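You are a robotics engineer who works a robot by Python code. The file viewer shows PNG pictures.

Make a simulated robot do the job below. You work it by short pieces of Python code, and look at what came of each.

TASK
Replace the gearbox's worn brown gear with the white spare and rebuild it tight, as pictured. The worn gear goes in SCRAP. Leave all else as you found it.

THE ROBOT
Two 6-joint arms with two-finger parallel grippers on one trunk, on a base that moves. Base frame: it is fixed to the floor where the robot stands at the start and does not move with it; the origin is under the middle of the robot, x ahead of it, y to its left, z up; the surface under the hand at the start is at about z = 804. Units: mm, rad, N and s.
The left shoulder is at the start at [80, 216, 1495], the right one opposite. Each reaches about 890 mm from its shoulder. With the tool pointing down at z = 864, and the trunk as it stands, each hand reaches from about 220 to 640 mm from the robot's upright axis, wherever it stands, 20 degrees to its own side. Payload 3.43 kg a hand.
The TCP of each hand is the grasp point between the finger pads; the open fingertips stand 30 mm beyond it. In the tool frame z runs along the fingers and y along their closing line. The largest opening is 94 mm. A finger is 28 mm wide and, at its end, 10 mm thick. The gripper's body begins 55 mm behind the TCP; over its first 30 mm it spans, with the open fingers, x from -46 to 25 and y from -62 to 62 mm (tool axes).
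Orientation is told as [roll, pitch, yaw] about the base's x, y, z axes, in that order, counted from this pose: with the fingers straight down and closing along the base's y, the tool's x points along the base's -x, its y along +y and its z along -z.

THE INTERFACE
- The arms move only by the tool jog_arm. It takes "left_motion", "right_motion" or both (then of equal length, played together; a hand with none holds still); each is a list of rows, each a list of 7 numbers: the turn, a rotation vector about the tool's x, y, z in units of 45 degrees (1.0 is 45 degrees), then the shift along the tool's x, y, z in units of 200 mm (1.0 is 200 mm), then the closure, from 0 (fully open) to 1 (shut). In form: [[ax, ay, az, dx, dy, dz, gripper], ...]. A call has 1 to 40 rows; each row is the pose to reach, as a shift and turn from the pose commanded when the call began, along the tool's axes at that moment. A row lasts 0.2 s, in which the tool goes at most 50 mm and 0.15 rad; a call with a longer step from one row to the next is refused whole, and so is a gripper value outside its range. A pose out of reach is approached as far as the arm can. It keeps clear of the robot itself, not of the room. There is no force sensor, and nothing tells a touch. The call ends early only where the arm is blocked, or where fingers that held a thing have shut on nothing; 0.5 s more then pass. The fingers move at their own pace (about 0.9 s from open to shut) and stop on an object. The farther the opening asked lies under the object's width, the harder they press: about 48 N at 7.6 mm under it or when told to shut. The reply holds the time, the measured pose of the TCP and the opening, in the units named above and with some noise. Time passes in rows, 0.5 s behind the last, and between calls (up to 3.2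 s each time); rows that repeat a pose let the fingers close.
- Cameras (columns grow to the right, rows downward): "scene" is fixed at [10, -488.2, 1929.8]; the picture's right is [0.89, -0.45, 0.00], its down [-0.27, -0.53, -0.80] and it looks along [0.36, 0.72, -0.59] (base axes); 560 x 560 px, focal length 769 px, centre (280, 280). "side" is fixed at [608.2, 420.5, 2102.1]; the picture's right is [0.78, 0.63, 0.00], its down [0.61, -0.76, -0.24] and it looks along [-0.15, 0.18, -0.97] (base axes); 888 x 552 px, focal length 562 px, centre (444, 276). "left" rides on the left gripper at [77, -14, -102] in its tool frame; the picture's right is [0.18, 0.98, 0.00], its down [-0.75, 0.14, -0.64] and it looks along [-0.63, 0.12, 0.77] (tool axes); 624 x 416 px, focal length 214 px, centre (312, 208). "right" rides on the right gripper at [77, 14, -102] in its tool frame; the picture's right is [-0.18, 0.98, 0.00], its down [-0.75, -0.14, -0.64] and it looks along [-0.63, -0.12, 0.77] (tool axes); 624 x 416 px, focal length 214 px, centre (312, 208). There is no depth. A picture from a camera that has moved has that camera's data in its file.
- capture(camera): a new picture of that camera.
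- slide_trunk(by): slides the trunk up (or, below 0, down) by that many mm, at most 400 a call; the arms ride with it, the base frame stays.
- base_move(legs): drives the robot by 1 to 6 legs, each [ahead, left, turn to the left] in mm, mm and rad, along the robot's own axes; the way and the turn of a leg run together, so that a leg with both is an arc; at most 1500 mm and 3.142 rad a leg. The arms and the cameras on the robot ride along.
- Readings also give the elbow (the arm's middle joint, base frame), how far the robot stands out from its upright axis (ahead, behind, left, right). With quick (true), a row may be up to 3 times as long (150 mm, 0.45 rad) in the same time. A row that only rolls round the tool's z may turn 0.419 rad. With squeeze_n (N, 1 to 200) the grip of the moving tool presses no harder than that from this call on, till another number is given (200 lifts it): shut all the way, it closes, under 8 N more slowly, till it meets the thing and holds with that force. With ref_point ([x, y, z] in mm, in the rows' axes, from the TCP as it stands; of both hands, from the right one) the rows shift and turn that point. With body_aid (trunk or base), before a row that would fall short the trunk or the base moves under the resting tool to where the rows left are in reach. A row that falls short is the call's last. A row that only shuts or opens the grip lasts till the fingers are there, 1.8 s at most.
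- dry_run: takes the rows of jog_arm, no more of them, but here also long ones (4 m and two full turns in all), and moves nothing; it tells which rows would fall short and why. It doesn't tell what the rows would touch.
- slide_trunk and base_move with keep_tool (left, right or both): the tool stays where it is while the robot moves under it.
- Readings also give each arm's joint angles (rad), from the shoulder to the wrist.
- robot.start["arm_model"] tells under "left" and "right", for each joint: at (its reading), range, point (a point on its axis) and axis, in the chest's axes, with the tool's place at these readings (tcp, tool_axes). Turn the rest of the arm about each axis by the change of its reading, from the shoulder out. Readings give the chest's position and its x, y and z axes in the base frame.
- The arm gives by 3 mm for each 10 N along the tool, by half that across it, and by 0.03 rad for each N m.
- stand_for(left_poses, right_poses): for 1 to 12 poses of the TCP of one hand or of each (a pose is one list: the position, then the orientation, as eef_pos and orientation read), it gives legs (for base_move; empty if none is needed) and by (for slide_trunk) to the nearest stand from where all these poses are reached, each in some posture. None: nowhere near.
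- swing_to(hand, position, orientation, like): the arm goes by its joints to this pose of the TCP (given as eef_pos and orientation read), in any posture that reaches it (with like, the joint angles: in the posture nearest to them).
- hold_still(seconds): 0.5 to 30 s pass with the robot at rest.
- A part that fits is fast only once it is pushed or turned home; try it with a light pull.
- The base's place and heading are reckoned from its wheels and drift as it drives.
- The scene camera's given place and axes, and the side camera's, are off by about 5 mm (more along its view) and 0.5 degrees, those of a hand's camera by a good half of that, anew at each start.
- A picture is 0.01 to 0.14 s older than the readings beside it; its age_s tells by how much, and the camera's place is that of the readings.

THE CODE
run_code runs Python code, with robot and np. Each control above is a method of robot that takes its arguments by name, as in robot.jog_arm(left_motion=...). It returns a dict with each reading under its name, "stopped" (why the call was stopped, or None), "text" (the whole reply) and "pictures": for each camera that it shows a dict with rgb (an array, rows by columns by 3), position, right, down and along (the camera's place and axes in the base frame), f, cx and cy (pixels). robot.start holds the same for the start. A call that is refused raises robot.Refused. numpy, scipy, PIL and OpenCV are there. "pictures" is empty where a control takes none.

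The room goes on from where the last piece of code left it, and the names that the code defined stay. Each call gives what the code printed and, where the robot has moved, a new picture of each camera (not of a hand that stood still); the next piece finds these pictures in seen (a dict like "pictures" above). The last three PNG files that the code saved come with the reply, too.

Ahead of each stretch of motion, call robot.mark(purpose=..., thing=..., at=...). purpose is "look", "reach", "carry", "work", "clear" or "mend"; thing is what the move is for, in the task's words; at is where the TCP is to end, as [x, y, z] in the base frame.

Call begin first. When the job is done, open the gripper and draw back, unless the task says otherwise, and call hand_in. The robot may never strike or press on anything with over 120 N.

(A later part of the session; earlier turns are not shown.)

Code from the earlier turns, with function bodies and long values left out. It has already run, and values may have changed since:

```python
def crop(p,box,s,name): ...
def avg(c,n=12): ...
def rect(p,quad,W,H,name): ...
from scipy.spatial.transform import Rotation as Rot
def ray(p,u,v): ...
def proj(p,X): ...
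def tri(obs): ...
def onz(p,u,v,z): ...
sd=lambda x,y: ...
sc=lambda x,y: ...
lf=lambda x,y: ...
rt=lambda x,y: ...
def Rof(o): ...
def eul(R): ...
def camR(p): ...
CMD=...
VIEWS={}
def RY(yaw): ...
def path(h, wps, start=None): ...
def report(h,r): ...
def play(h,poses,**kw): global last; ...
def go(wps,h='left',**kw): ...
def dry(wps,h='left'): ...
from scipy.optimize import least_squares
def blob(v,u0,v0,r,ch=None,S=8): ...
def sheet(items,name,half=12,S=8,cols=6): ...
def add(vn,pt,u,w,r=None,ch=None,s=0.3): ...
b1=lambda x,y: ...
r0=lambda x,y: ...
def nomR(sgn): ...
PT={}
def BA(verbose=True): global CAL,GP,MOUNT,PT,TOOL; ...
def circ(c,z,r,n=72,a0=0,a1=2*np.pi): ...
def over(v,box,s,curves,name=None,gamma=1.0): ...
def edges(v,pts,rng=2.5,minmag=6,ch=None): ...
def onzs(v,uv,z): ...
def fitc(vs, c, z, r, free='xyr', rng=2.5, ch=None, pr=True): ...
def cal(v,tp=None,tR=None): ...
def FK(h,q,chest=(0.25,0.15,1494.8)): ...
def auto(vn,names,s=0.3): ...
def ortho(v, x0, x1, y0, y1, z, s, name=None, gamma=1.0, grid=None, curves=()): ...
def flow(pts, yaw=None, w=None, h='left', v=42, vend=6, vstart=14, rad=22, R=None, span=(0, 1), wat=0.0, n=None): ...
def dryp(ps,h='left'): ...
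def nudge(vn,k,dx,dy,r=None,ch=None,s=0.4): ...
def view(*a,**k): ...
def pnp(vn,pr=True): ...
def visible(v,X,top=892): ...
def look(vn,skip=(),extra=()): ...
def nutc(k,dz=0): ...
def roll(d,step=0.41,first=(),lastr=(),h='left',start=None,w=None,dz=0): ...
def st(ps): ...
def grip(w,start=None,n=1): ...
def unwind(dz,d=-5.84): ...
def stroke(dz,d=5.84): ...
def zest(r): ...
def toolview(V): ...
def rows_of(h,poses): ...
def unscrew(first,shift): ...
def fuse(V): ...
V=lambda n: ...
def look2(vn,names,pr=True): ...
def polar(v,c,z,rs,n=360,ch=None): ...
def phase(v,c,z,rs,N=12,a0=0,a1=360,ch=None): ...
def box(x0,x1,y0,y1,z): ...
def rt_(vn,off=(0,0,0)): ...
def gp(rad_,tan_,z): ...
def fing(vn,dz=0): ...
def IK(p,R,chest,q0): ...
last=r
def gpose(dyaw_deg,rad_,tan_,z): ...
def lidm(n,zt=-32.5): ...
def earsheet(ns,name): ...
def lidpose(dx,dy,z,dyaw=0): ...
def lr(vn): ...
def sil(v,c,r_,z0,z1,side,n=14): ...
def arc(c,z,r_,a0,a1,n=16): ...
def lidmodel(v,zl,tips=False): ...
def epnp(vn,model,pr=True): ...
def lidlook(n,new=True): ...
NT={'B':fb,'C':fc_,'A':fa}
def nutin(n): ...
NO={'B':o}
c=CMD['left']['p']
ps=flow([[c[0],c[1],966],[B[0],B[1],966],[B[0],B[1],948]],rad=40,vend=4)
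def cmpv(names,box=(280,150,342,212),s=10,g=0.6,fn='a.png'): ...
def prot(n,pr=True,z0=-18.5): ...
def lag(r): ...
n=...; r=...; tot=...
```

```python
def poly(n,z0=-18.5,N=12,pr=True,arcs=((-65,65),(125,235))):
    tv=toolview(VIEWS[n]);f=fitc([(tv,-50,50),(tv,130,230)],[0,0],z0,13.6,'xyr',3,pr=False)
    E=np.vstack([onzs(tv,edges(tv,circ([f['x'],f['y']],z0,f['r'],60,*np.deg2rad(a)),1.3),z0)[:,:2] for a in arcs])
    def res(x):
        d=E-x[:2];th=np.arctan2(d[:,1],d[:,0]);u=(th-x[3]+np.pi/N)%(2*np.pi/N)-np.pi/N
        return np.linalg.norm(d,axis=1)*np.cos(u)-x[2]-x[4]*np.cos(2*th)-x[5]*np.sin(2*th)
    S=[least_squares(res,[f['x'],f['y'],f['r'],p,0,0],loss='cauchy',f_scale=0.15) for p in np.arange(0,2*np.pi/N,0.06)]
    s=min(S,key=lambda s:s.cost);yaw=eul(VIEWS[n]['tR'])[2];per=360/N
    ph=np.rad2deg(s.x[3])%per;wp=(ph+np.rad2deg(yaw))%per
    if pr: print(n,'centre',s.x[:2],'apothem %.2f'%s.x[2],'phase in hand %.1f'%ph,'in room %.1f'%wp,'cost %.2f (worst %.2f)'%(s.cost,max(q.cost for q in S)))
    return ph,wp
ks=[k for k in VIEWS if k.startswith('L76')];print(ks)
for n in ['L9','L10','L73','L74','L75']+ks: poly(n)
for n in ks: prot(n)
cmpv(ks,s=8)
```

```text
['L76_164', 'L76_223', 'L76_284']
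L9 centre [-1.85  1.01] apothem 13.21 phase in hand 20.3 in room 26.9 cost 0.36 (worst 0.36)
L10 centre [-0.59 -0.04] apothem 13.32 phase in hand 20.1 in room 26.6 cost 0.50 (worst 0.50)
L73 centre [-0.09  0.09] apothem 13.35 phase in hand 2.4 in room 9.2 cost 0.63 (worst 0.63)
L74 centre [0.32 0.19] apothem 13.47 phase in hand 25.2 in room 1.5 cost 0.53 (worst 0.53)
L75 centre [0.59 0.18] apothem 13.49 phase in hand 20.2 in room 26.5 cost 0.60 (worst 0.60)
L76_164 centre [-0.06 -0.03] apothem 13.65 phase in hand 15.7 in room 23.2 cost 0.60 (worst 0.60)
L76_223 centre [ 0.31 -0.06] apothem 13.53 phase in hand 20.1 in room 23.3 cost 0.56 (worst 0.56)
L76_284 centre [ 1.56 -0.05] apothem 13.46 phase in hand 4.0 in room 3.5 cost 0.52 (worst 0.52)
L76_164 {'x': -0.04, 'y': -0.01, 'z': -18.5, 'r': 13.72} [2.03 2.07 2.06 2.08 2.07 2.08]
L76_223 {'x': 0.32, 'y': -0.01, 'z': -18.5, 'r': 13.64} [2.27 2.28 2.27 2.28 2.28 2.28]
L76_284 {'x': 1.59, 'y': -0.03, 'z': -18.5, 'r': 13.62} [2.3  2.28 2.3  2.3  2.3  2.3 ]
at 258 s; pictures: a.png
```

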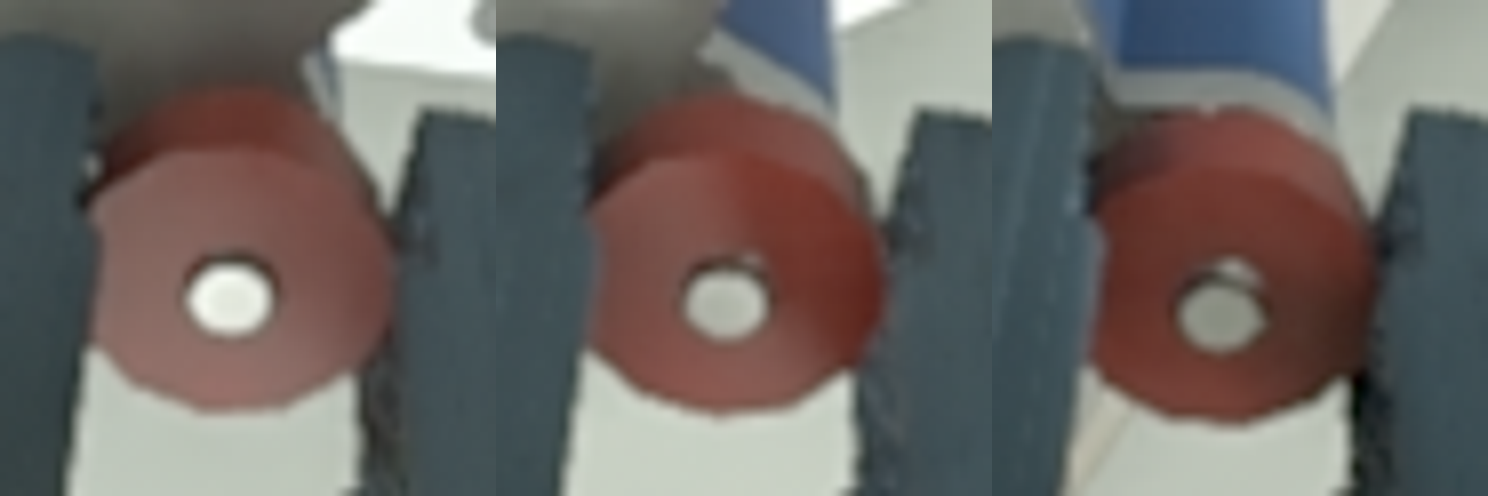

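```python
r=play('left',roll(-0.26,step=0.13));print('lag',lag(r))
view('L77');poly('L77');prot('L77');cmpv(['L76_284','L77'])
```

```text
t=258.7 stop=None pos=[454.1 377.3 926.3] err=[-0.66 -1.2  -0.2 ] rot_err(mrad)=[-4.12  0.01  6.  ] yaw=0.246 w=26.8 q=[0.412, 0.152, 0.0, 1.684, 0.003, -1.838, -0.166] chest=[1.2, -0.8, 1436.0]
lag (np.float64(6.001991499989975), np.float64(5.107893863410151))
L77 centre [ 1.37 -0.09] apothem 13.48 phase in hand 16.5 in room 0.6 cost 0.53 (worst 0.53)
L77 {'x': 1.4, 'y': -0.06, 'z': -18.5, 'r': 13.65} [2.32 2.34 2.37 2.37 2.37 2.37]
at 259 s; pictures: scene, left, side, a.png
```

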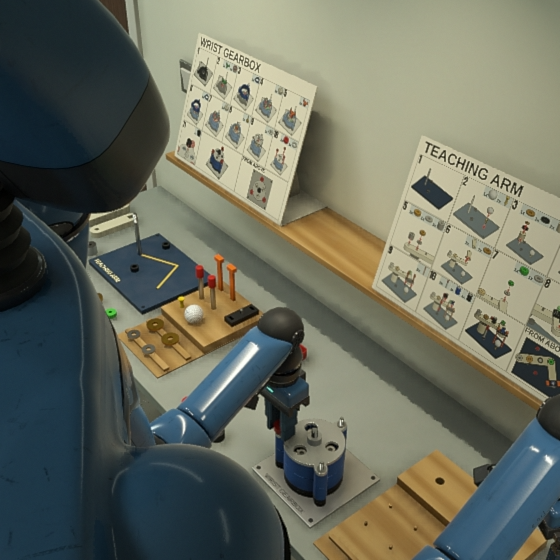

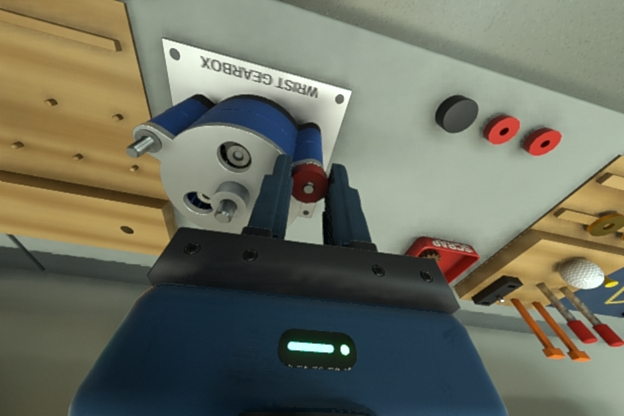

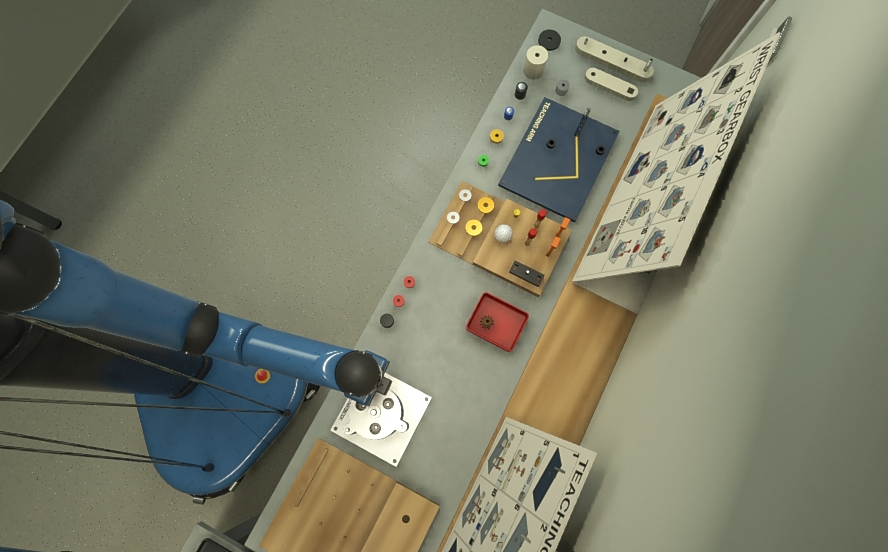

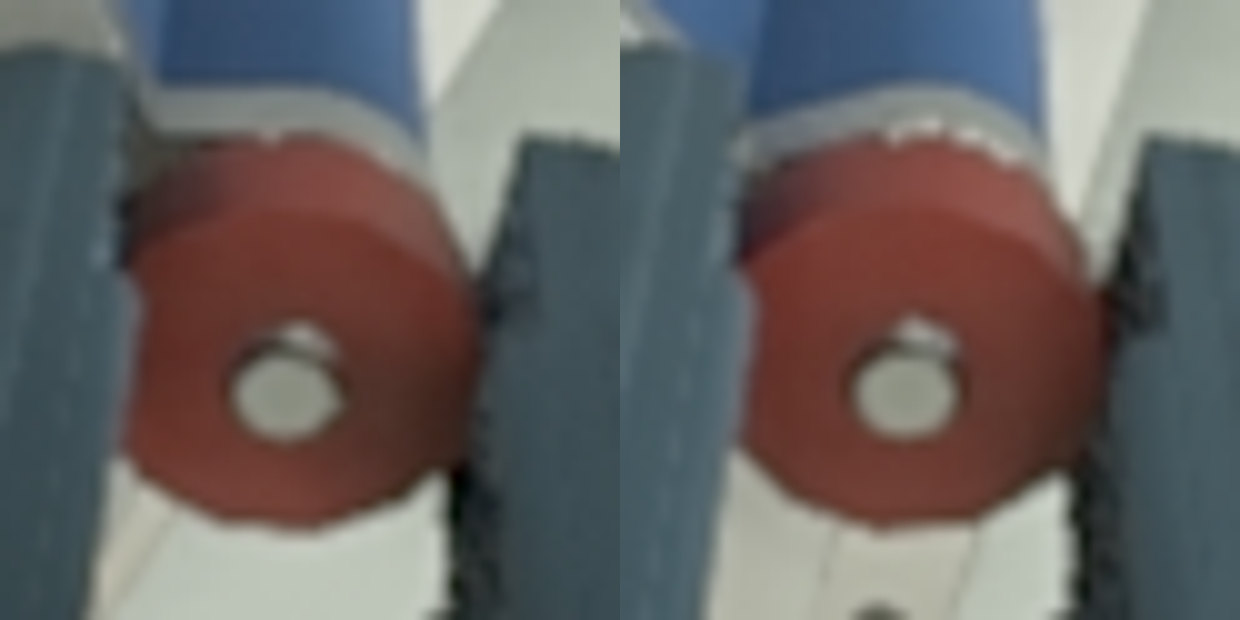

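```python
for n in ['L10','L11','L12','L13','L14','L15','L16','L17','L18','L70','L71','L72','L73']:
    try: poly(n)
    except Exception as e: print(n,e)
cmpv(['L10','L11','L12'],s=8)
```

```text
L10 centre [-0.59 -0.04] apothem 13.32 phase in hand 20.1 in room 26.6 cost 0.50 (worst 0.50)
L11 centre [-0.6 -0.2] apothem 13.33 phase in hand 19.4 in room 0.8 cost 0.42 (worst 0.42)
L12 centre [-0.57 -0.1 ] apothem 13.37 phase in hand 19.6 in room 1.3 cost 0.59 (worst 0.59)
L13 centre [1.61 0.23] apothem 13.45 phase in hand 24.6 in room 1.1 cost 0.58 (worst 0.58)
L14 centre [1.31 0.22] apothem 13.50 phase in hand 27.0 in room 8.5 cost 0.30 (worst 0.30)
L15 centre [0.5  0.17] apothem 13.43 phase in hand 3.0 in room 10.0 cost 0.44 (worst 0.44)
L16 centre [0.39 0.15] apothem 13.42 phase in hand 1.7 in room 13.2 cost 0.32 (worst 0.32)
L17 centre [0.86 0.18] apothem 13.55 phase in hand 3.6 in room 15.0 cost 0.45 (worst 0.45)
L18 centre [0.9 0.2] apothem 13.50 phase in hand 3.4 in room 14.7 cost 0.56 (worst 0.56)
L70 centre [0.12 0.03] apothem 13.65 phase in hand 3.3 in room 14.6 cost 0.56 (worst 0.56)
L71 centre [0.06 0.06] apothem 13.44 phase in hand 1.9 in room 13.2 cost 0.58 (worst 0.58)
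L72 centre [0.04 0.05] apothem 13.44 phase in hand 1.9 in room 13.1 cost 0.50 (worst 0.50)
L73 centre [-0.09  0.09] apothem 13.35 phase in hand 2.4 in room 9.2 cost 0.63 (worst 0.63)
at 259 s; pictures: a.png
```

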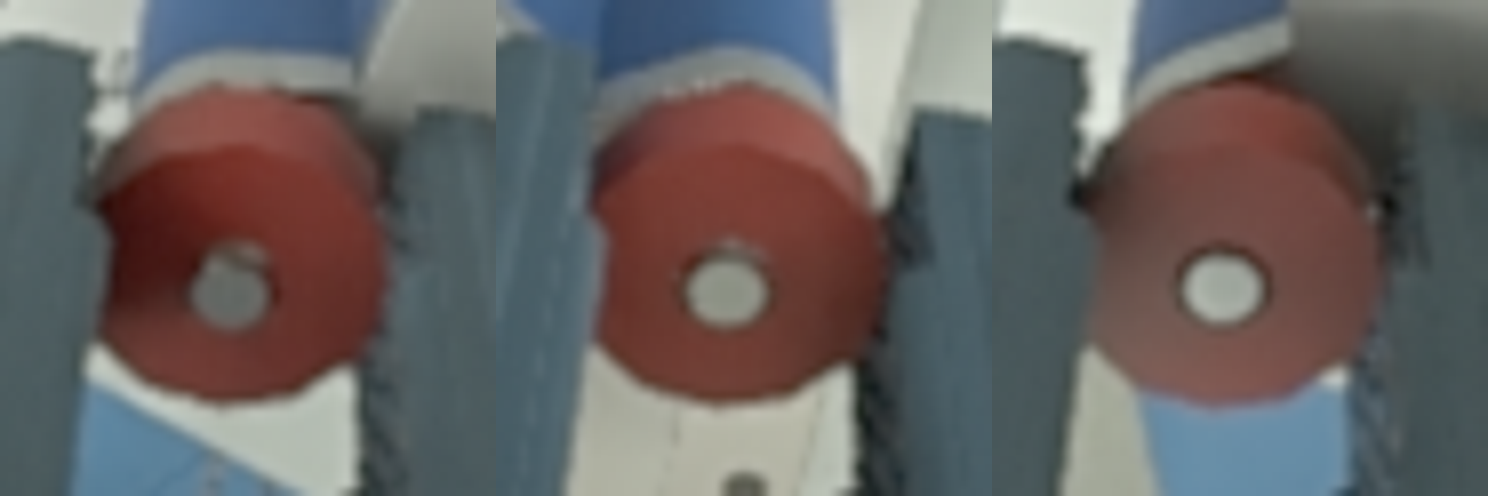

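```python
prot('L11')
for n in ['L23','L24','L26','L27']: poly(n)
phC=poly('L24',pr=False)[1]
cands=np.deg2rad(phC+30*np.arange(0,8));yC=cands[np.argmin(abs(cands-1.7))];print('yaw',yC)
N=np.array(NT['C'][:2]);c=CMD['left']['p']
robot.mark(purpose='clear',thing='red nut',at=c.tolist())
play('left',grip(38))
view('L78');poly('L78');prot('L78')
robot.mark(purpose='reach',thing='red nut',at=[*N,831.7])
ps=flow([[c[0],c[1],962],[400,490,962],[*N,890],[*N,831.7]],yaw=yC,span=(20,-22),rad=40,vend=5)
print(np.array([[*p[0],eul(p[1])[2]] for p in ps]))
play('left',ps)
look2('L79',[]);o=nutin('L79');poly('L79');cmpv(['L78','L79'])
```

```text
L11 {'x': -0.57, 'y': -0.16, 'z': -18.5, 'r': 13.47} [1.57 1.57 1.58 1.58 1.59 1.58]
L23 centre [0.26 0.12] apothem 13.77 phase in hand 14.0 in room 25.3 cost 0.40 (worst 0.40)
L24 centre [-0.69  0.17] apothem 13.53 phase in hand 13.6 in room 24.8 cost 0.34 (worst 0.34)
L26 centre [1.38 0.02] apothem 13.59 phase in hand 22.1 in room 17.8 cost 0.48 (worst 0.48)
L27 centre [0.98 0.2 ] apothem 13.70 phase in hand 22.1 in room 17.6 cost 0.37 (worst 0.37)
yaw 1.4808731305875749
Traceback (most recent call last):
  File "code89", line 5, in <module>
    N=np.array(NT['C'][:2]);c=CMD['left']['p']
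               ~~~~~~~^^^^
KeyError: slice(None, 2, None)
at 259 s; pictures: none, as the robot has not moved
```

```python
N=np.array([NT['C']['x'],NT['C']['y']]);c=CMD['left']['p'];print(N)
robot.mark(purpose='clear',thing='red nut',at=c.tolist())
play('left',grip(38))
view('L78');poly('L78');prot('L78')
robot.mark(purpose='reach',thing='red nut',at=[*N,831.7])
ps=flow([[c[0],c[1],962],[400,490,962],[*N,890],[*N,831.7]],yaw=yC,span=(20,-22),rad=40,vend=5)
print(np.array([[*p[0],eul(p[1])[2]] for p in ps]))
play('left',ps)
look2('L79',[]);o=nutin('L79');poly('L79');cmpv(['L78','L79'])
```

```text
[366.65 552.82]
t=259.5 stop=None pos=[454.  379.3 925.6] err=[-0.76  0.8  -0.9 ] rot_err(mrad)=[-2.68 -1.68 -4.  ] yaw=0.236 w=37.5 q=[0.414, 0.152, 0.0, 1.684, 0.003, -1.838, -0.176] chest=[0.6, -0.5, 1436.1]
L78 centre [ 0.59 -0.81] apothem 13.42 phase in hand 18.3 in room 1.9 cost 0.37 (worst 0.37)
L78 {'x': 0.6, 'y': -0.73, 'z': -18.5, 'r': 13.55} [1.67 2.28 2.3  2.3  2.31 2.31]
[[454.76 378.5  945.75   0.24]
 [446.51 395.3  962.     0.37]
 [433.23 422.34 962.     0.51]
 [419.95 449.38 962.     0.65]
 [406.7  476.15 958.91   0.8 ]
 [394.28 500.58 946.78   0.94]
 [383.77 520.58 926.96   1.08]
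 [373.91 539.15 905.39   1.22]
 [367.54 551.15 879.47   1.36]
 [366.65 552.82 856.15   1.47]
 [366.65 552.82 840.17   1.48]
 [366.65 552.82 831.7    1.48]]
t=262.4 stop=None pos=[366.5 551.6 831.8] err=[-0.15 -1.22  0.1 ] rot_err(mrad)=[ 0.82 -2.08 -0.87] yaw=1.48 w=37.5 q=[0.867, 0.253, 0.0, 1.253, 0.0, -1.503, 0.613] chest=[0.6, -0.4, 1436.0]
L79 tool [366.17 551.98 831.49] minus cmd [-0.48 -0.85 -0.21] rot [ 0.52 -2.27 -1.04] used [] bad []
  nut in tool [-1.03 -0.89 19.19]
L79 centre [ 0.4  -0.92] apothem 13.51 phase in hand 0.3 in room 25.1 cost 0.44 (worst 0.44)
at 262 s; pictures: scene, left, side, a.png
```

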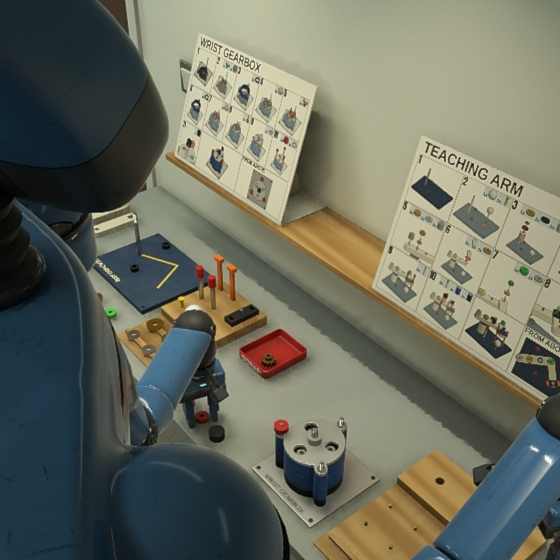

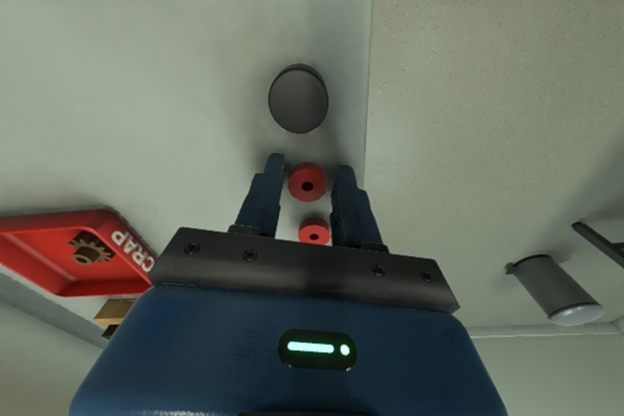

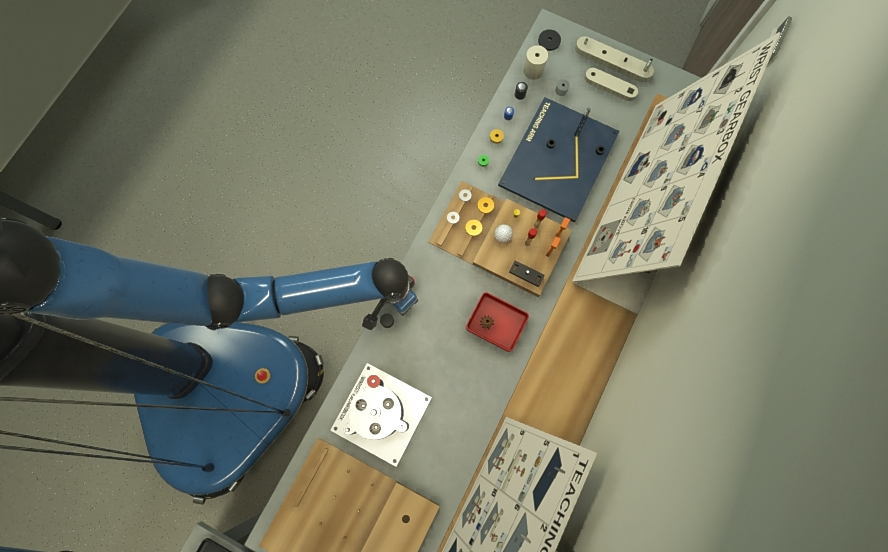

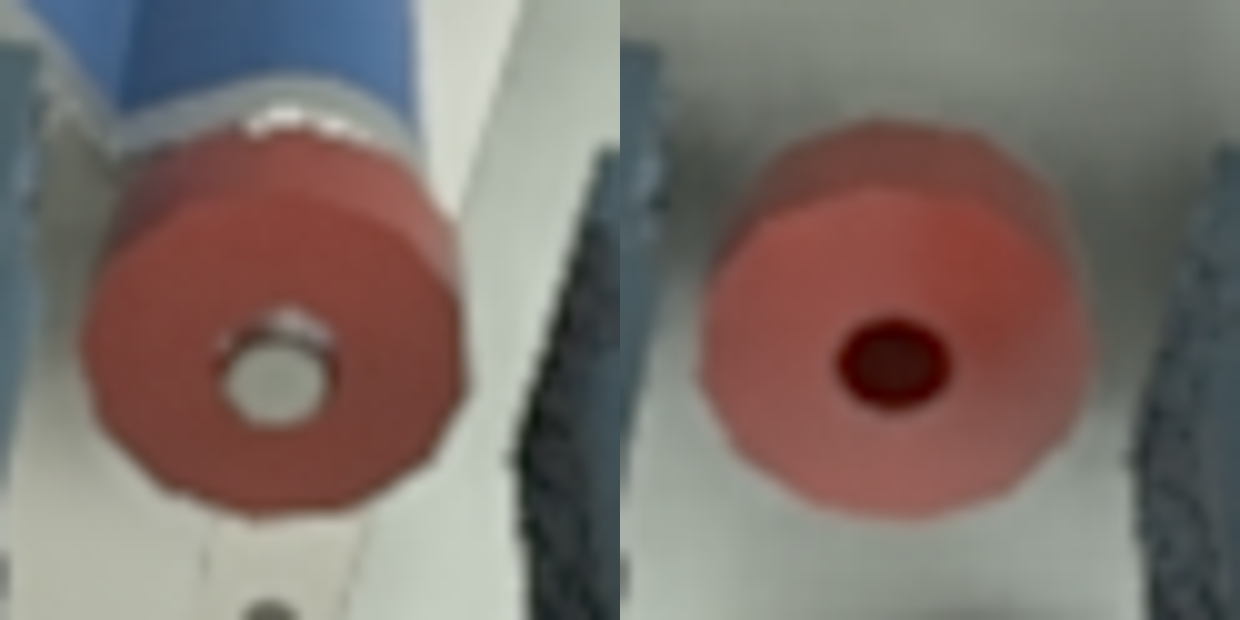

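```python
c=CMD['left'];p=c['p']+c['R']@np.array([-0.9,-0.7,0])
play('left',[(p,c['R'],38),(p,c['R'],0)])
look2('L80',[]);NO['C']=nutin('L80')
assert 25<last['left_gripper_width']<27.5 and np.abs(NO['C'][:2]).max()<1.5
C=PT['C'];R=RY(3.19);t=C-R@NO['C']
robot.mark(purpose='carry',thing='red nut',at=[C[0],C[1],930.5])
ps=flow([[p[0],p[1],885],[470,455,968],[t[0],t[1],968],[t[0],t[1],948]],yaw=3.19,span=(15,-18),rad=40,vend=4)
print(np.array([[*q[0],eul(q[1])[2]] for q in ps]))
play('left',ps)
look2('L81',['h3','h4','hole'])
tp,tR=TOOL['L81'];cN=tp+tR@NO['C'];e=tp+tR@(NO['C']+[0,0,15.3])-C;print('nut top',cN,'bottom',e)
over(CAL['L81'],(250,110,380,240),8,[circ(cN,cN[2],3.95),circ(cN,cN[2],13.5),circ(C,893,8),circ(C,893,4)],'a.png',0.8);
```

```text
t=263.2 stop=None pos=[366.5 553.5 832.3] err=[-0.93 -0.16  0.6 ] rot_err(mrad)=[ 0.82 -2.08 -0.87] yaw=1.48 w=26.0 q=[0.867, 0.258, 0.0, 1.244, 0.0, -1.499, 0.613] chest=[0.6, -0.5, 1436.0]
L80 tool [366.49 553.72 831.72] minus cmd [-0.94  0.06  0.02] rot [ 1.33 -1.49 -1.35] used [] bad []
  nut in tool [-0.1   0.12 19.43]
[[367.43 553.66 850.96   1.5 ]
 [369.8  551.38 878.12   1.64]
 [383.48 538.21 897.99   1.78]
 [400.93 521.44 912.11   1.92]
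 [418.37 504.66 926.22   2.07]
 [435.82 487.88 940.34   2.21]
 [453.37 470.78 953.91   2.35]
 [471.42 451.67 963.45   2.49]
 [489.47 430.73 967.72   2.63]
 [507.09 408.95 968.     2.77]
 [524.66 387.12 968.     2.91]
 [542.1  365.47 968.     3.05]
 [556.16 348.01 967.62  -3.12]
 [559.82 343.46 955.44  -3.09]
 [559.82 343.46 948.    -3.09]]
t=266.6 stop=None pos=[557.8 344.4 946.8] err=[-2.02  0.94 -1.2 ] rot_err(mrad)=[-0.05  1.   -0.81] yaw=-3.094 w=26.0 q=[0.264, 0.403, 0.0, 1.395, 0.0, -1.798, 2.927] chest=[0.6, -0.3, 1436.1]
L81 tool [557.66 344.1  947.4 ] minus cmd [-2.16  0.64 -0.6 ] rot [-0.11  0.06 -1.  ] used ['h3', 'h4', 'hole'] bad []
nut top [557.56 343.97 927.97] bottom [-2.16  0.63  3.  ]
at 267 s; pictures: scene, left, side, a.png
```

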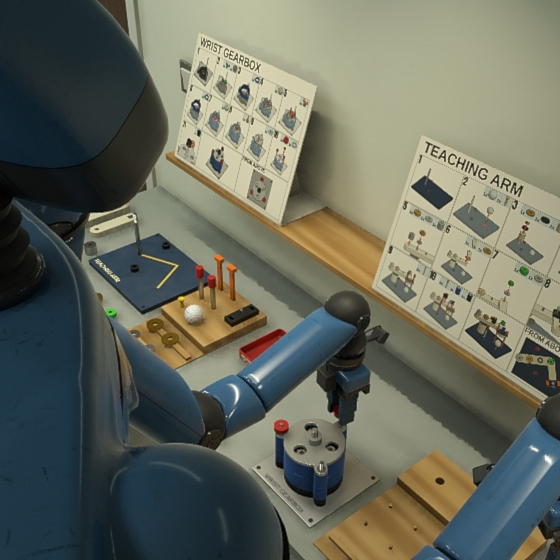

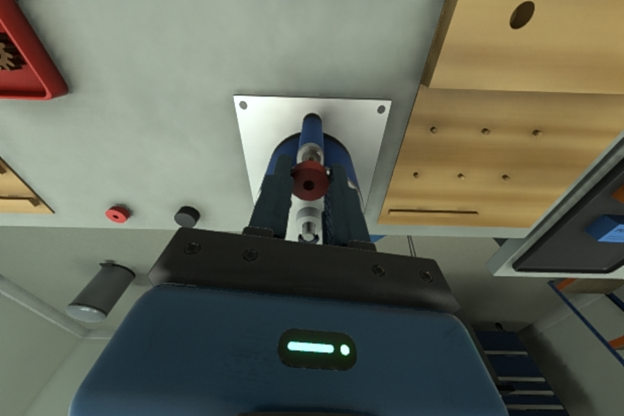

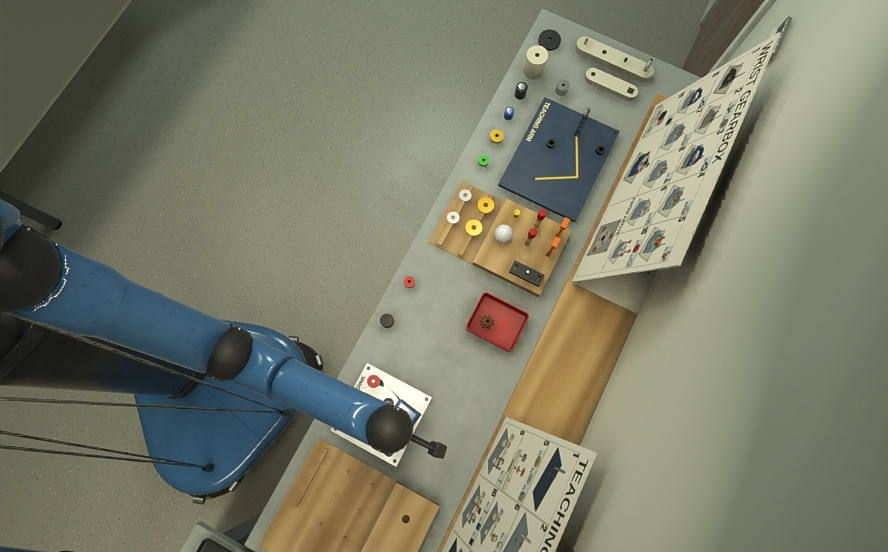

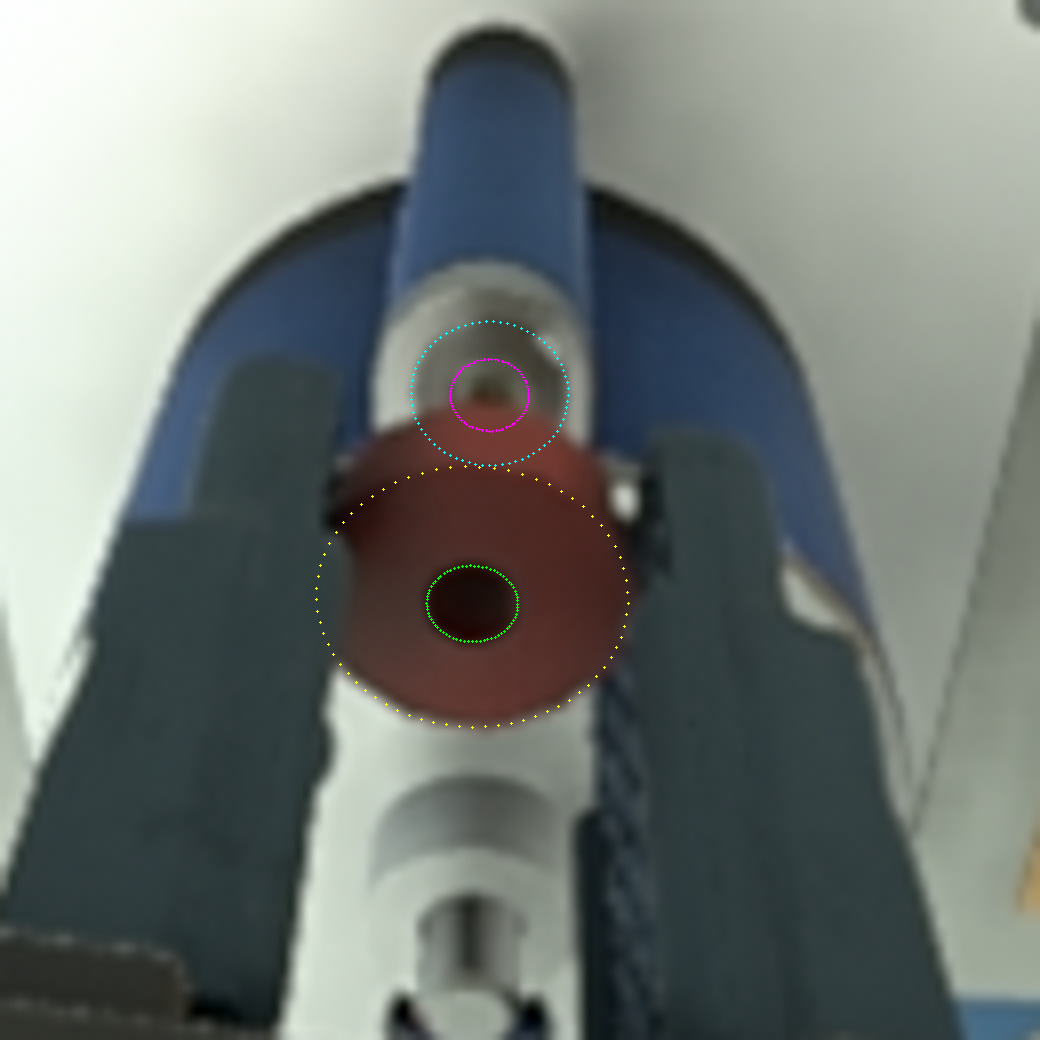

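```python
def nerr(n,k,feat):
    look2(n,feat);tp,tR=TOOL[n];e=tp+tR@(NO[k]+[0,0,15.3])-PT[k];print('  nut bottom minus tip',e);return e
xy=CMD['left']['p'][:2]-0.85*e[:2]
r=go([dict(p=[*xy,946.5],n=1)])
e=nerr('L82','C',['h3','h4','hole'])
assert np.linalg.norm(e[:2])<1.2
xy=xy-0.8*e[:2]
r=go([dict(p=[*xy,945.5],n=1),dict(p=[*xy,940.5],v=2.5)])
z=zest(r);print('z',z,z-940.5)
if z-940.5<1.2:
    r=go([dict(p=[*((xy+C[:2])/2),931],v=3.2)]);print('z',zest(r))
e=nerr('L83','C',['h3','h4','hole']);cmpv(['L72','L83'])
```

```text
t=267.2 stop=None pos=[558.8 343.9 944.9] err=[-2.85  0.97 -1.6 ] rot_err(mrad)=[-0.05  1.   -0.81] yaw=-3.094 w=26.0 q=[0.26, 0.408, 0.0, 1.382, 0.0, -1.789, 2.927] chest=[0.7, -0.4, 1436.0]
L82 tool [559.73 343.49 945.48] minus cmd [-1.93  0.57 -1.02] rot [ 0.41 -0.8  -1.36] used ['h3', 'h4', 'hole'] bad []
  nut bottom minus tip [-0.07  0.05  1.08]
t=268.0 stop=None pos=[560.4 343.4 943.5] err=[-1.31  0.51  3.  ] rot_err(mrad)=[ 2.14 -2.9   0.19] yaw=-3.093 w=26.0 q=[0.258, 0.408, 0.0, 1.37, -0.002, -1.777, 2.929] chest=[-0.6, -0.7, 1435.2]
z 942.630328794854 2.1303287948539946
L83 tool [560.49 343.57 943.04] minus cmd [-1.21  0.68  2.54] rot [ 1.97 -3.93 -1.07] used ['h3', 'h4', 'hole'] bad []
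  nut bottom minus tip [ 0.81  0.17 -1.36]
at 268 s; pictures: scene, left, side, a.png
```

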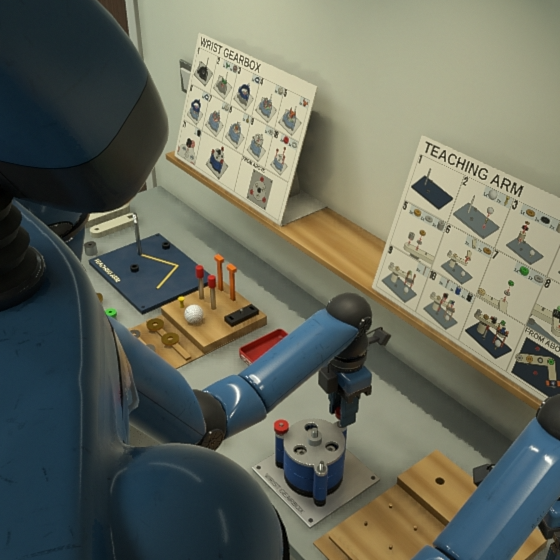

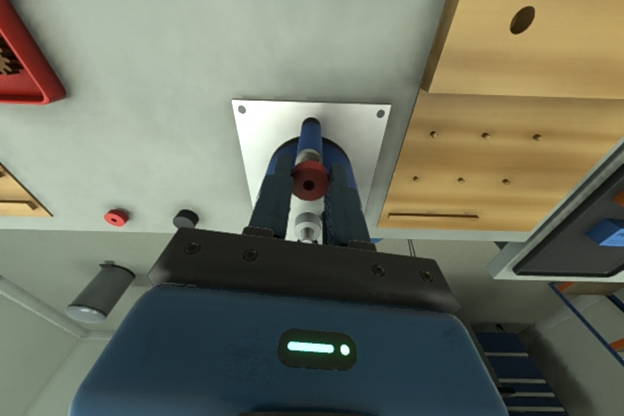

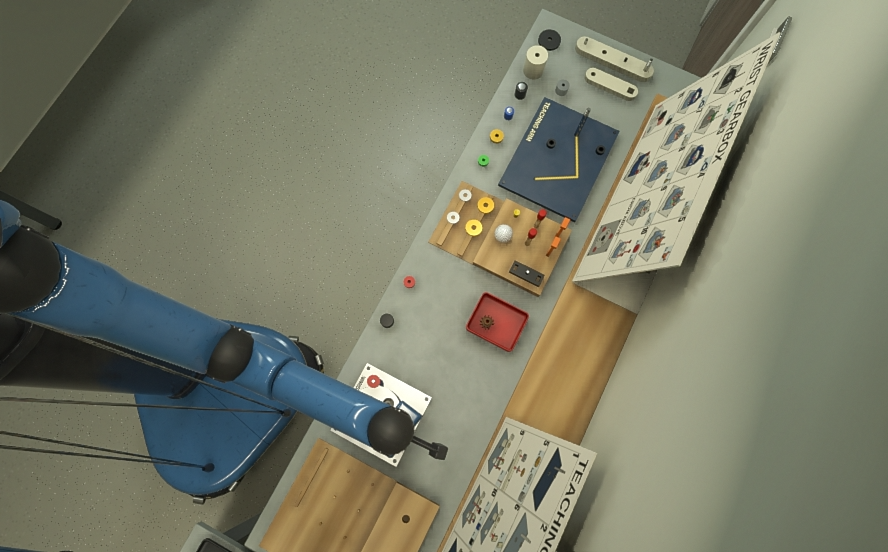

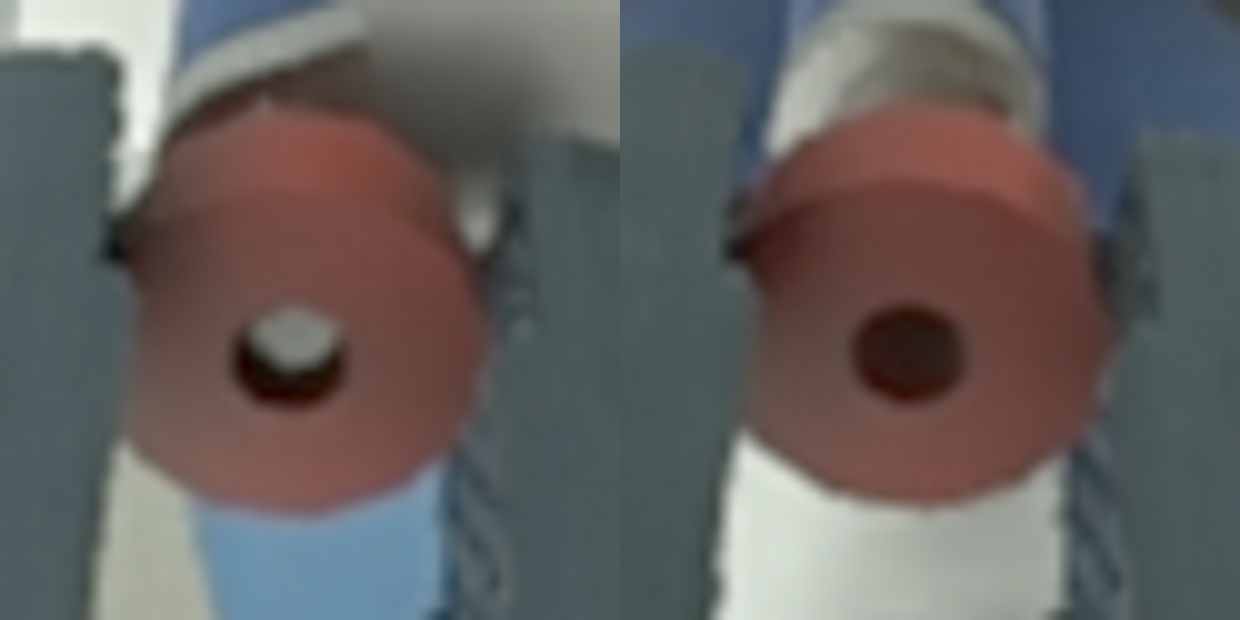

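```python
xy=CMD['left']['p'][:2]+[-1.5,0.0]
r=go([dict(p=[*xy,942.3],n=2),dict(p=[*xy,940],n=2)])
z=zest(r);print('z',z,z-940)
if z-940<1.2:
    r=go([dict(p=[*(C[:2]+[0.1,0]),931],v=3.2)]);print('z',zest(r))
e=nerr('L84','C',['h3','h4','hole']);cmpv(['L72','L84'])
```

```text
t=269.1 stop=None pos=[558.4 343.5 940.6] err=[-1.81  0.61  0.6 ] rot_err(mrad)=[ 0.9   2.04 -2.82] yaw=-3.096 w=26.0 q=[0.262, 0.403, 0.0, 1.372, 0.0, -1.775, 2.927] chest=[-0.4, 0.2, 1435.8]
z 940.1500095618007 0.15000956180074354
t=269.9 stop=None pos=[560.1 343.6 931. ] err=[0.28 0.26 0.  ] rot_err(mrad)=[ 0.9   2.04 -2.82] yaw=-3.096 w=26.0 q=[0.26, 0.401, 0.0, 1.347, 0.0, -1.749, 2.927] chest=[-0.2, 0.2, 1435.9]
z 930.9976066795065
L84 tool [558.97 343.24 931.12] minus cmd [-0.85 -0.1   0.12] rot [ 0.43  0.11 -2.43] used ['h3', 'h4', 'hole'] bad []
  nut bottom minus tip [ -0.85  -0.21 -13.27]
at 270 s; pictures: scene, left, side, a.png
```

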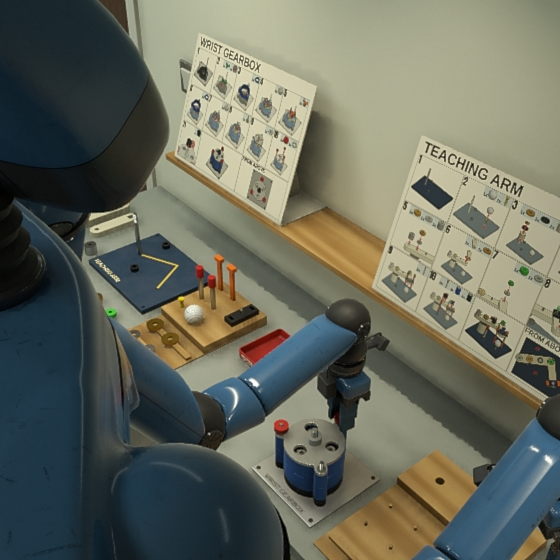

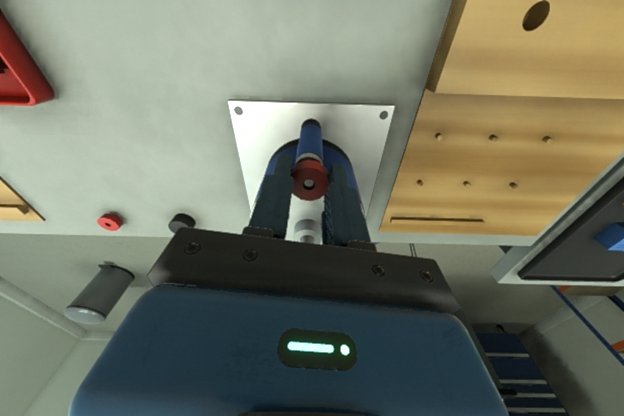

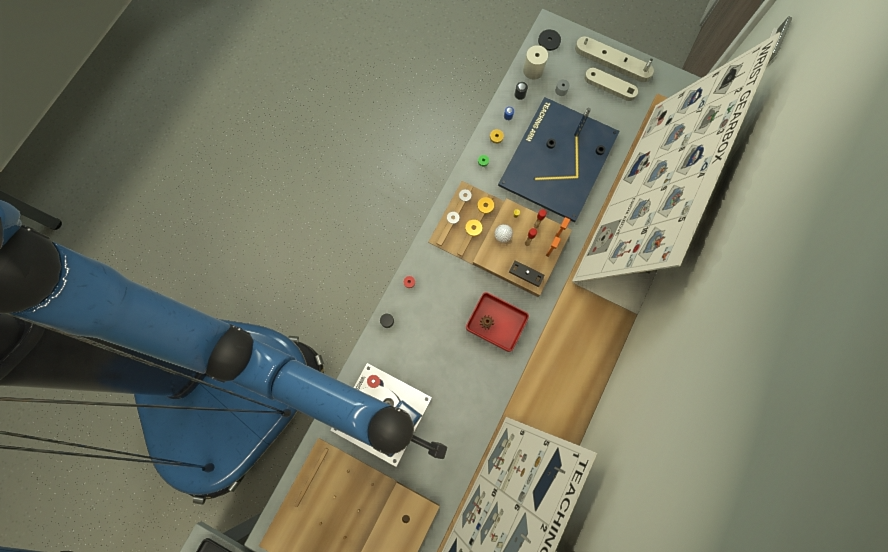

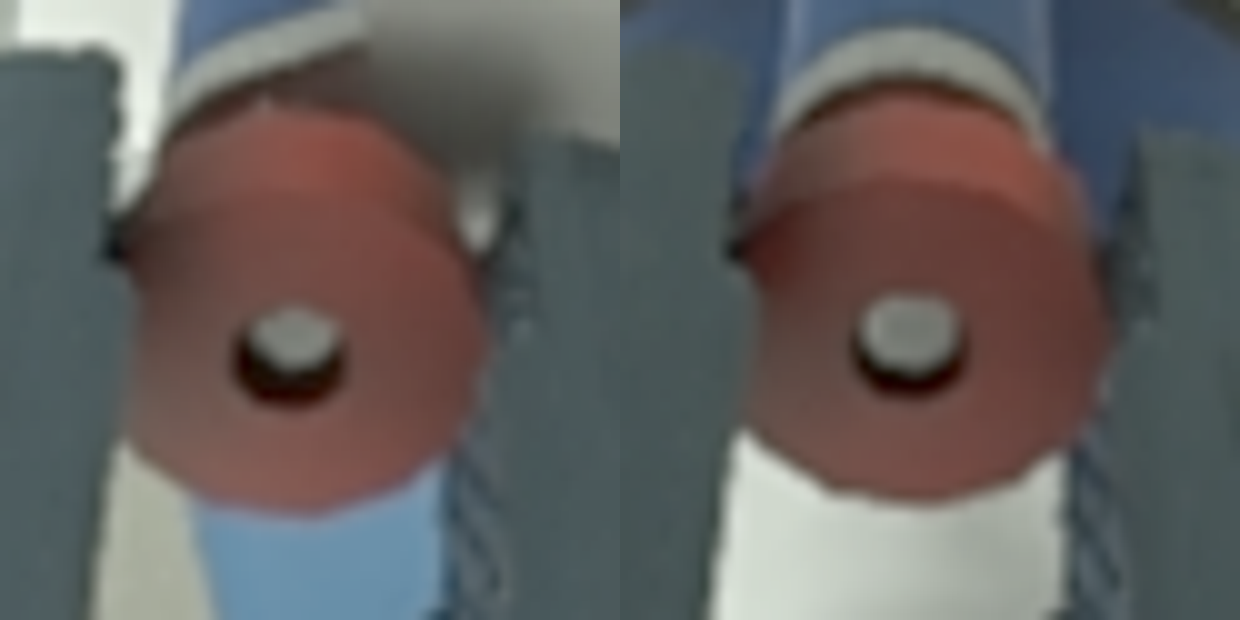

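```python
robot.mark(purpose='work',thing='red nut',at=[C[0],C[1],926.5])
def screw(k,dzs=(-1.5,-1.0,-1.0,-0.8)):
    P=[]
    for i,dz in enumerate(dzs):
        if i: play('left',unwind(0,5.84))
        r=play('left',stroke(dz,-5.84));n='N%s%d'%(k,i+1);view(n);P.append(prot(n));L=lag(r);print('   z %.1f'%zest(r),'lag',np.array(L))
        if r['stopped'] or np.mean(L)>8 or (i==1 and P[-1]<-1.2) or (i<3 and i>0 and P[-1]>1.3): print('halt');break
    return n
n=screw('C');poly(n);cmpv(['NC1',n])
```

```text
t=273.4 stop=None pos=[557.7 342.5 929. ] err=[-2.12 -0.84 -0.5 ] rot_err(mrad)=[-4.06  1.23 -3.  ] yaw=-2.653 w=26.0 q=[0.262, 0.403, 0.0, 1.339, 0.005, -1.744, -2.915] chest=[-0.2, -0.4, 1435.9]
NC1 {'x': -0.74, 'y': 0.02, 'z': -18.5, 'r': 13.52} [-2.04 -2.04 -2.06  1.56  1.58  1.63]
   z 929.6 lag [-3.   -3.96]
t=278.1 stop=None pos=[558.8 343.6 929.1] err=[-1.02  0.26 -0.4 ] rot_err(mrad)=[-2.1   1.9   2.19] yaw=-3.091 w=26.3 q=[0.262, 0.403, 0.0, 1.339, 0.002, -1.744, 2.93] chest=[0.3, -0.6, 1436.8]
t=281.5 stop=None pos=[558.4 342.6 927.5] err=[-1.42 -0.74 -1.  ] rot_err(mrad)=[-1.82  1.29 -1.  ] yaw=-2.651 w=26.2 q=[0.262, 0.401, 0.0, 1.337, 0.003, -1.738, -2.911] chest=[0.5, -1.0, 1436.8]
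NC2 {'x': 0.06, 'y': 0.1, 'z': -18.5, 'r': 13.59} [-0.64 -0.64 -0.64 -0.64 -0.64 -0.64]
   z 928.3 lag [-1.   0.6]
t=286.1 stop=None pos=[558.5 343.  927.8] err=[-1.32 -0.34 -0.7 ] rot_err(mrad)=[-6.94 -1.33 -1.82] yaw=-3.095 w=26.2 q=[0.264, 0.403, 0.0, 1.335, 0.007, -1.74, 2.925] chest=[0.3, -1.1, 1436.8]
t=289.7 stop=None pos=[559.6 342.7 927.2] err=[-0.22 -0.64 -0.3 ] rot_err(mrad)=[-2.36  4.41 -1.  ] yaw=-2.651 w=26.1 q=[0.26, 0.405, 0.0, 1.328, 0.002, -1.737, -2.911] chest=[0.2, -1.1, 1436.9]
NC3 {'x': 0.12, 'y': 0.07, 'z': -18.5, 'r': 13.58} [0.33 0.34 0.34 0.32 0.33 0.34]
   z 927.4 lag [-1.   -1.33]
t=294.4 stop=None pos=[558.6 342.6 927.5] err=[-1.22 -0.74  0.  ] rot_err(mrad)=[-0.19  4.   -0.81] yaw=-3.094 w=26.6 q=[0.26, 0.401, 0.0, 1.333, 0.0, -1.738, 2.93] chest=[0.3, -0.7, 1436.8]
t=297.9 stop=None pos=[558.6 342.1 925.3] err=[-1.22 -1.24 -1.4 ] rot_err(mrad)=[-4.18  5.71 -3.  ] yaw=-2.653 w=26.6 q=[0.262, 0.403, 0.0, 1.325, 0.003, -1.735, -2.913] chest=[0.1, -0.7, 1437.0]
NC4 {'x': -0.58, 'y': 0.13, 'z': -18.5, 'r': 13.57} [1.56 1.58 1.59 1.56 1.55 1.56]
   z 925.6 lag [-3.   -1.29]
NC4 centre [-0.58  0.1 ] apothem 13.45 phase in hand 19.3 in room 17.4 cost 0.44 (worst 0.44)
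at 298 s; pictures: scene, left, side, a.png
```

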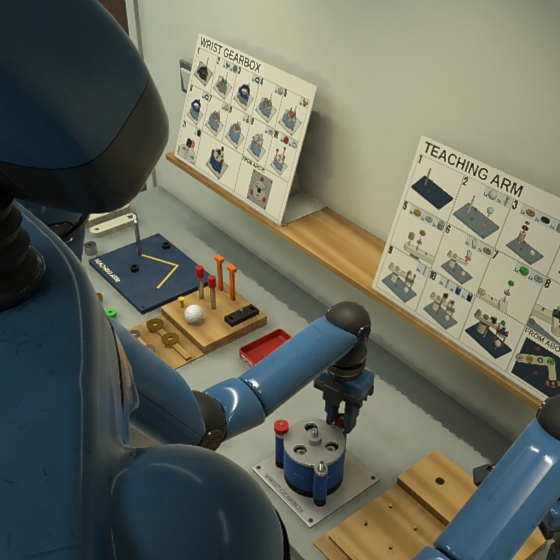

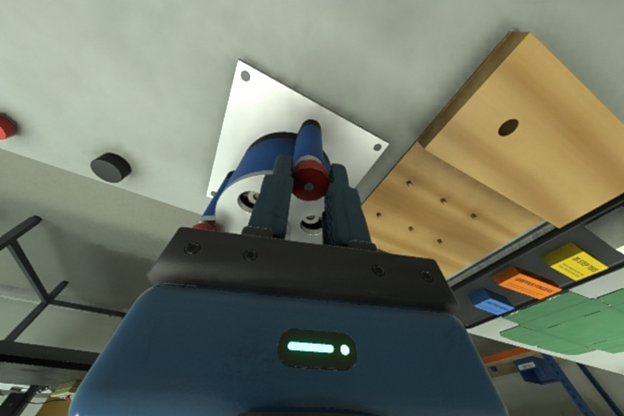

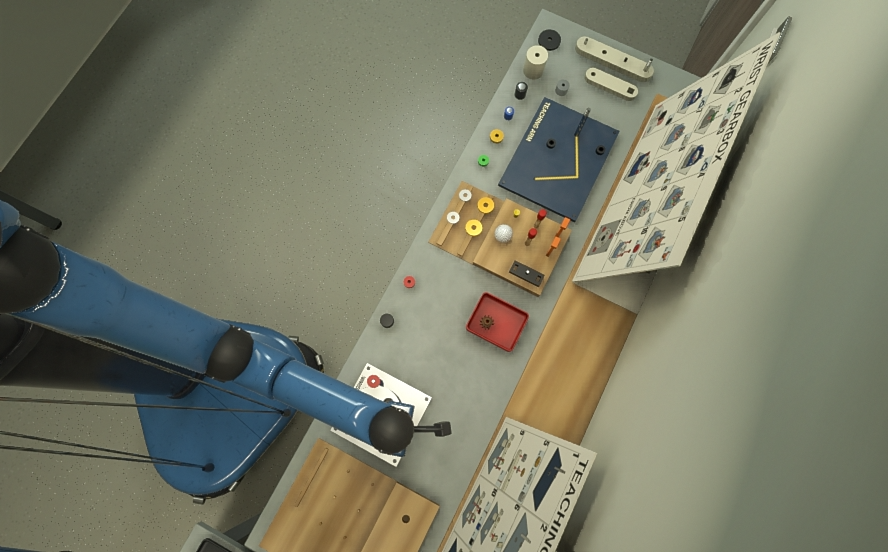

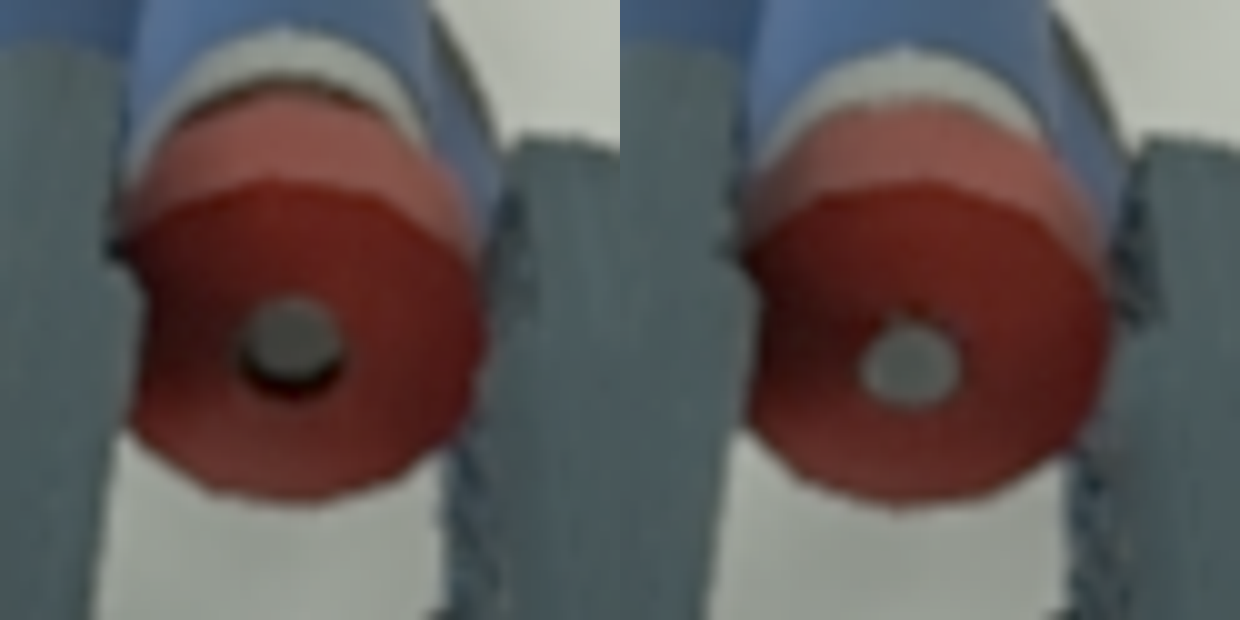

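```python
def tighten(k,back=5.84,first=2.85,nmax=6):
    play('left',unwind(0,back))
    r=play('left',roll(-first,lastr=(0.3,0.25,0.15)));n='T%s0'%k;view(n);w0=poly(n)[1];prot(n);print('   lag',np.array(lag(r)))
    for i in range(1,nmax+1):
        if r['stopped']: break
        r=play('left',roll(-0.26,step=0.13));n='T%s%d'%(k,i);view(n);w1=poly(n)[1];pr=prot(n);d=(w0-w1+7)%30-7;w0=w1
        print('   nut turned %.1f of 15 deg, lag'%d,np.array(lag(r)))
        if d<5: break
    return n
n=tighten('C');cmpv(['L77',n])
```

```text
t=302.2 stop=None pos=[558.5 343.1 926.4] err=[-1.32 -0.24 -0.3 ] rot_err(mrad)=[-2.   -0.1   3.19] yaw=-3.09 w=26.7 q=[0.262, 0.401, 0.0, 1.332, 0.002, -1.733, 2.932] chest=[0.1, -0.2, 1437.0]
t=304.4 stop=None pos=[559.  342.9 926.1] err=[-0.82 -0.44 -0.6 ] rot_err(mrad)=[-1.88 -0.68 16.  ] yaw=0.356 w=26.3 q=[0.262, 0.4, 0.0, 1.333, 0.002, -1.731, 0.094] chest=[0.6, -0.4, 1437.0]
TC0 centre [ 1.06 -0.12] apothem 13.35 phase in hand 5.1 in room 25.5 cost 0.47 (worst 0.47)
TC0 {'x': 1.03, 'y': -0.03, 'z': -18.5, 'r': 13.63} [2.47 2.48 2.51 2.52 2.51 2.51]
   lag [16.   15.68]
t=305.3 stop=None pos=[558.5 343.1 926.2] err=[-1.32 -0.24 -0.5 ] rot_err(mrad)=[-1.91 -1.16  6.  ] yaw=0.086 w=26.7 q=[0.262, 0.401, 0.0, 1.33, 0.003, -1.733, -0.175] chest=[-0.1, -0.2, 1437.1]
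TC1 centre [ 1.73 -0.04] apothem 13.39 phase in hand 13.7 in room 18.6 cost 0.44 (worst 0.44)
TC1 {'x': 1.71, 'y': 0.03, 'z': -18.5, 'r': 13.61} [2.31 2.33 2.34 2.33 2.32 2.33]
   nut turned 6.9 of 15 deg, lag [6.   6.72]
t=306.0 stop=None pos=[558.5 343.4 926.1] err=[-1.32  0.06 -0.6 ] rot_err(mrad)=[-1.62  2.32  5.  ] yaw=-0.175 w=26.1 q=[0.262, 0.403, 0.0, 1.328, 0.002, -1.733, -0.436] chest=[-0.2, -0.4, 1437.1]
TC2 centre [ 1.92 -0.08] apothem 13.47 phase in hand 28.9 in room 18.8 cost 0.30 (worst 0.30)
TC2 {'x': 1.93, 'y': -0.06, 'z': -18.5, 'r': 13.65} [2.37 2.4  2.39 2.39 2.39 2.4 ]
   nut turned -0.2 of 15 deg, lag [5.   5.68]
at 306 s; pictures: scene, left, side, a.png
```

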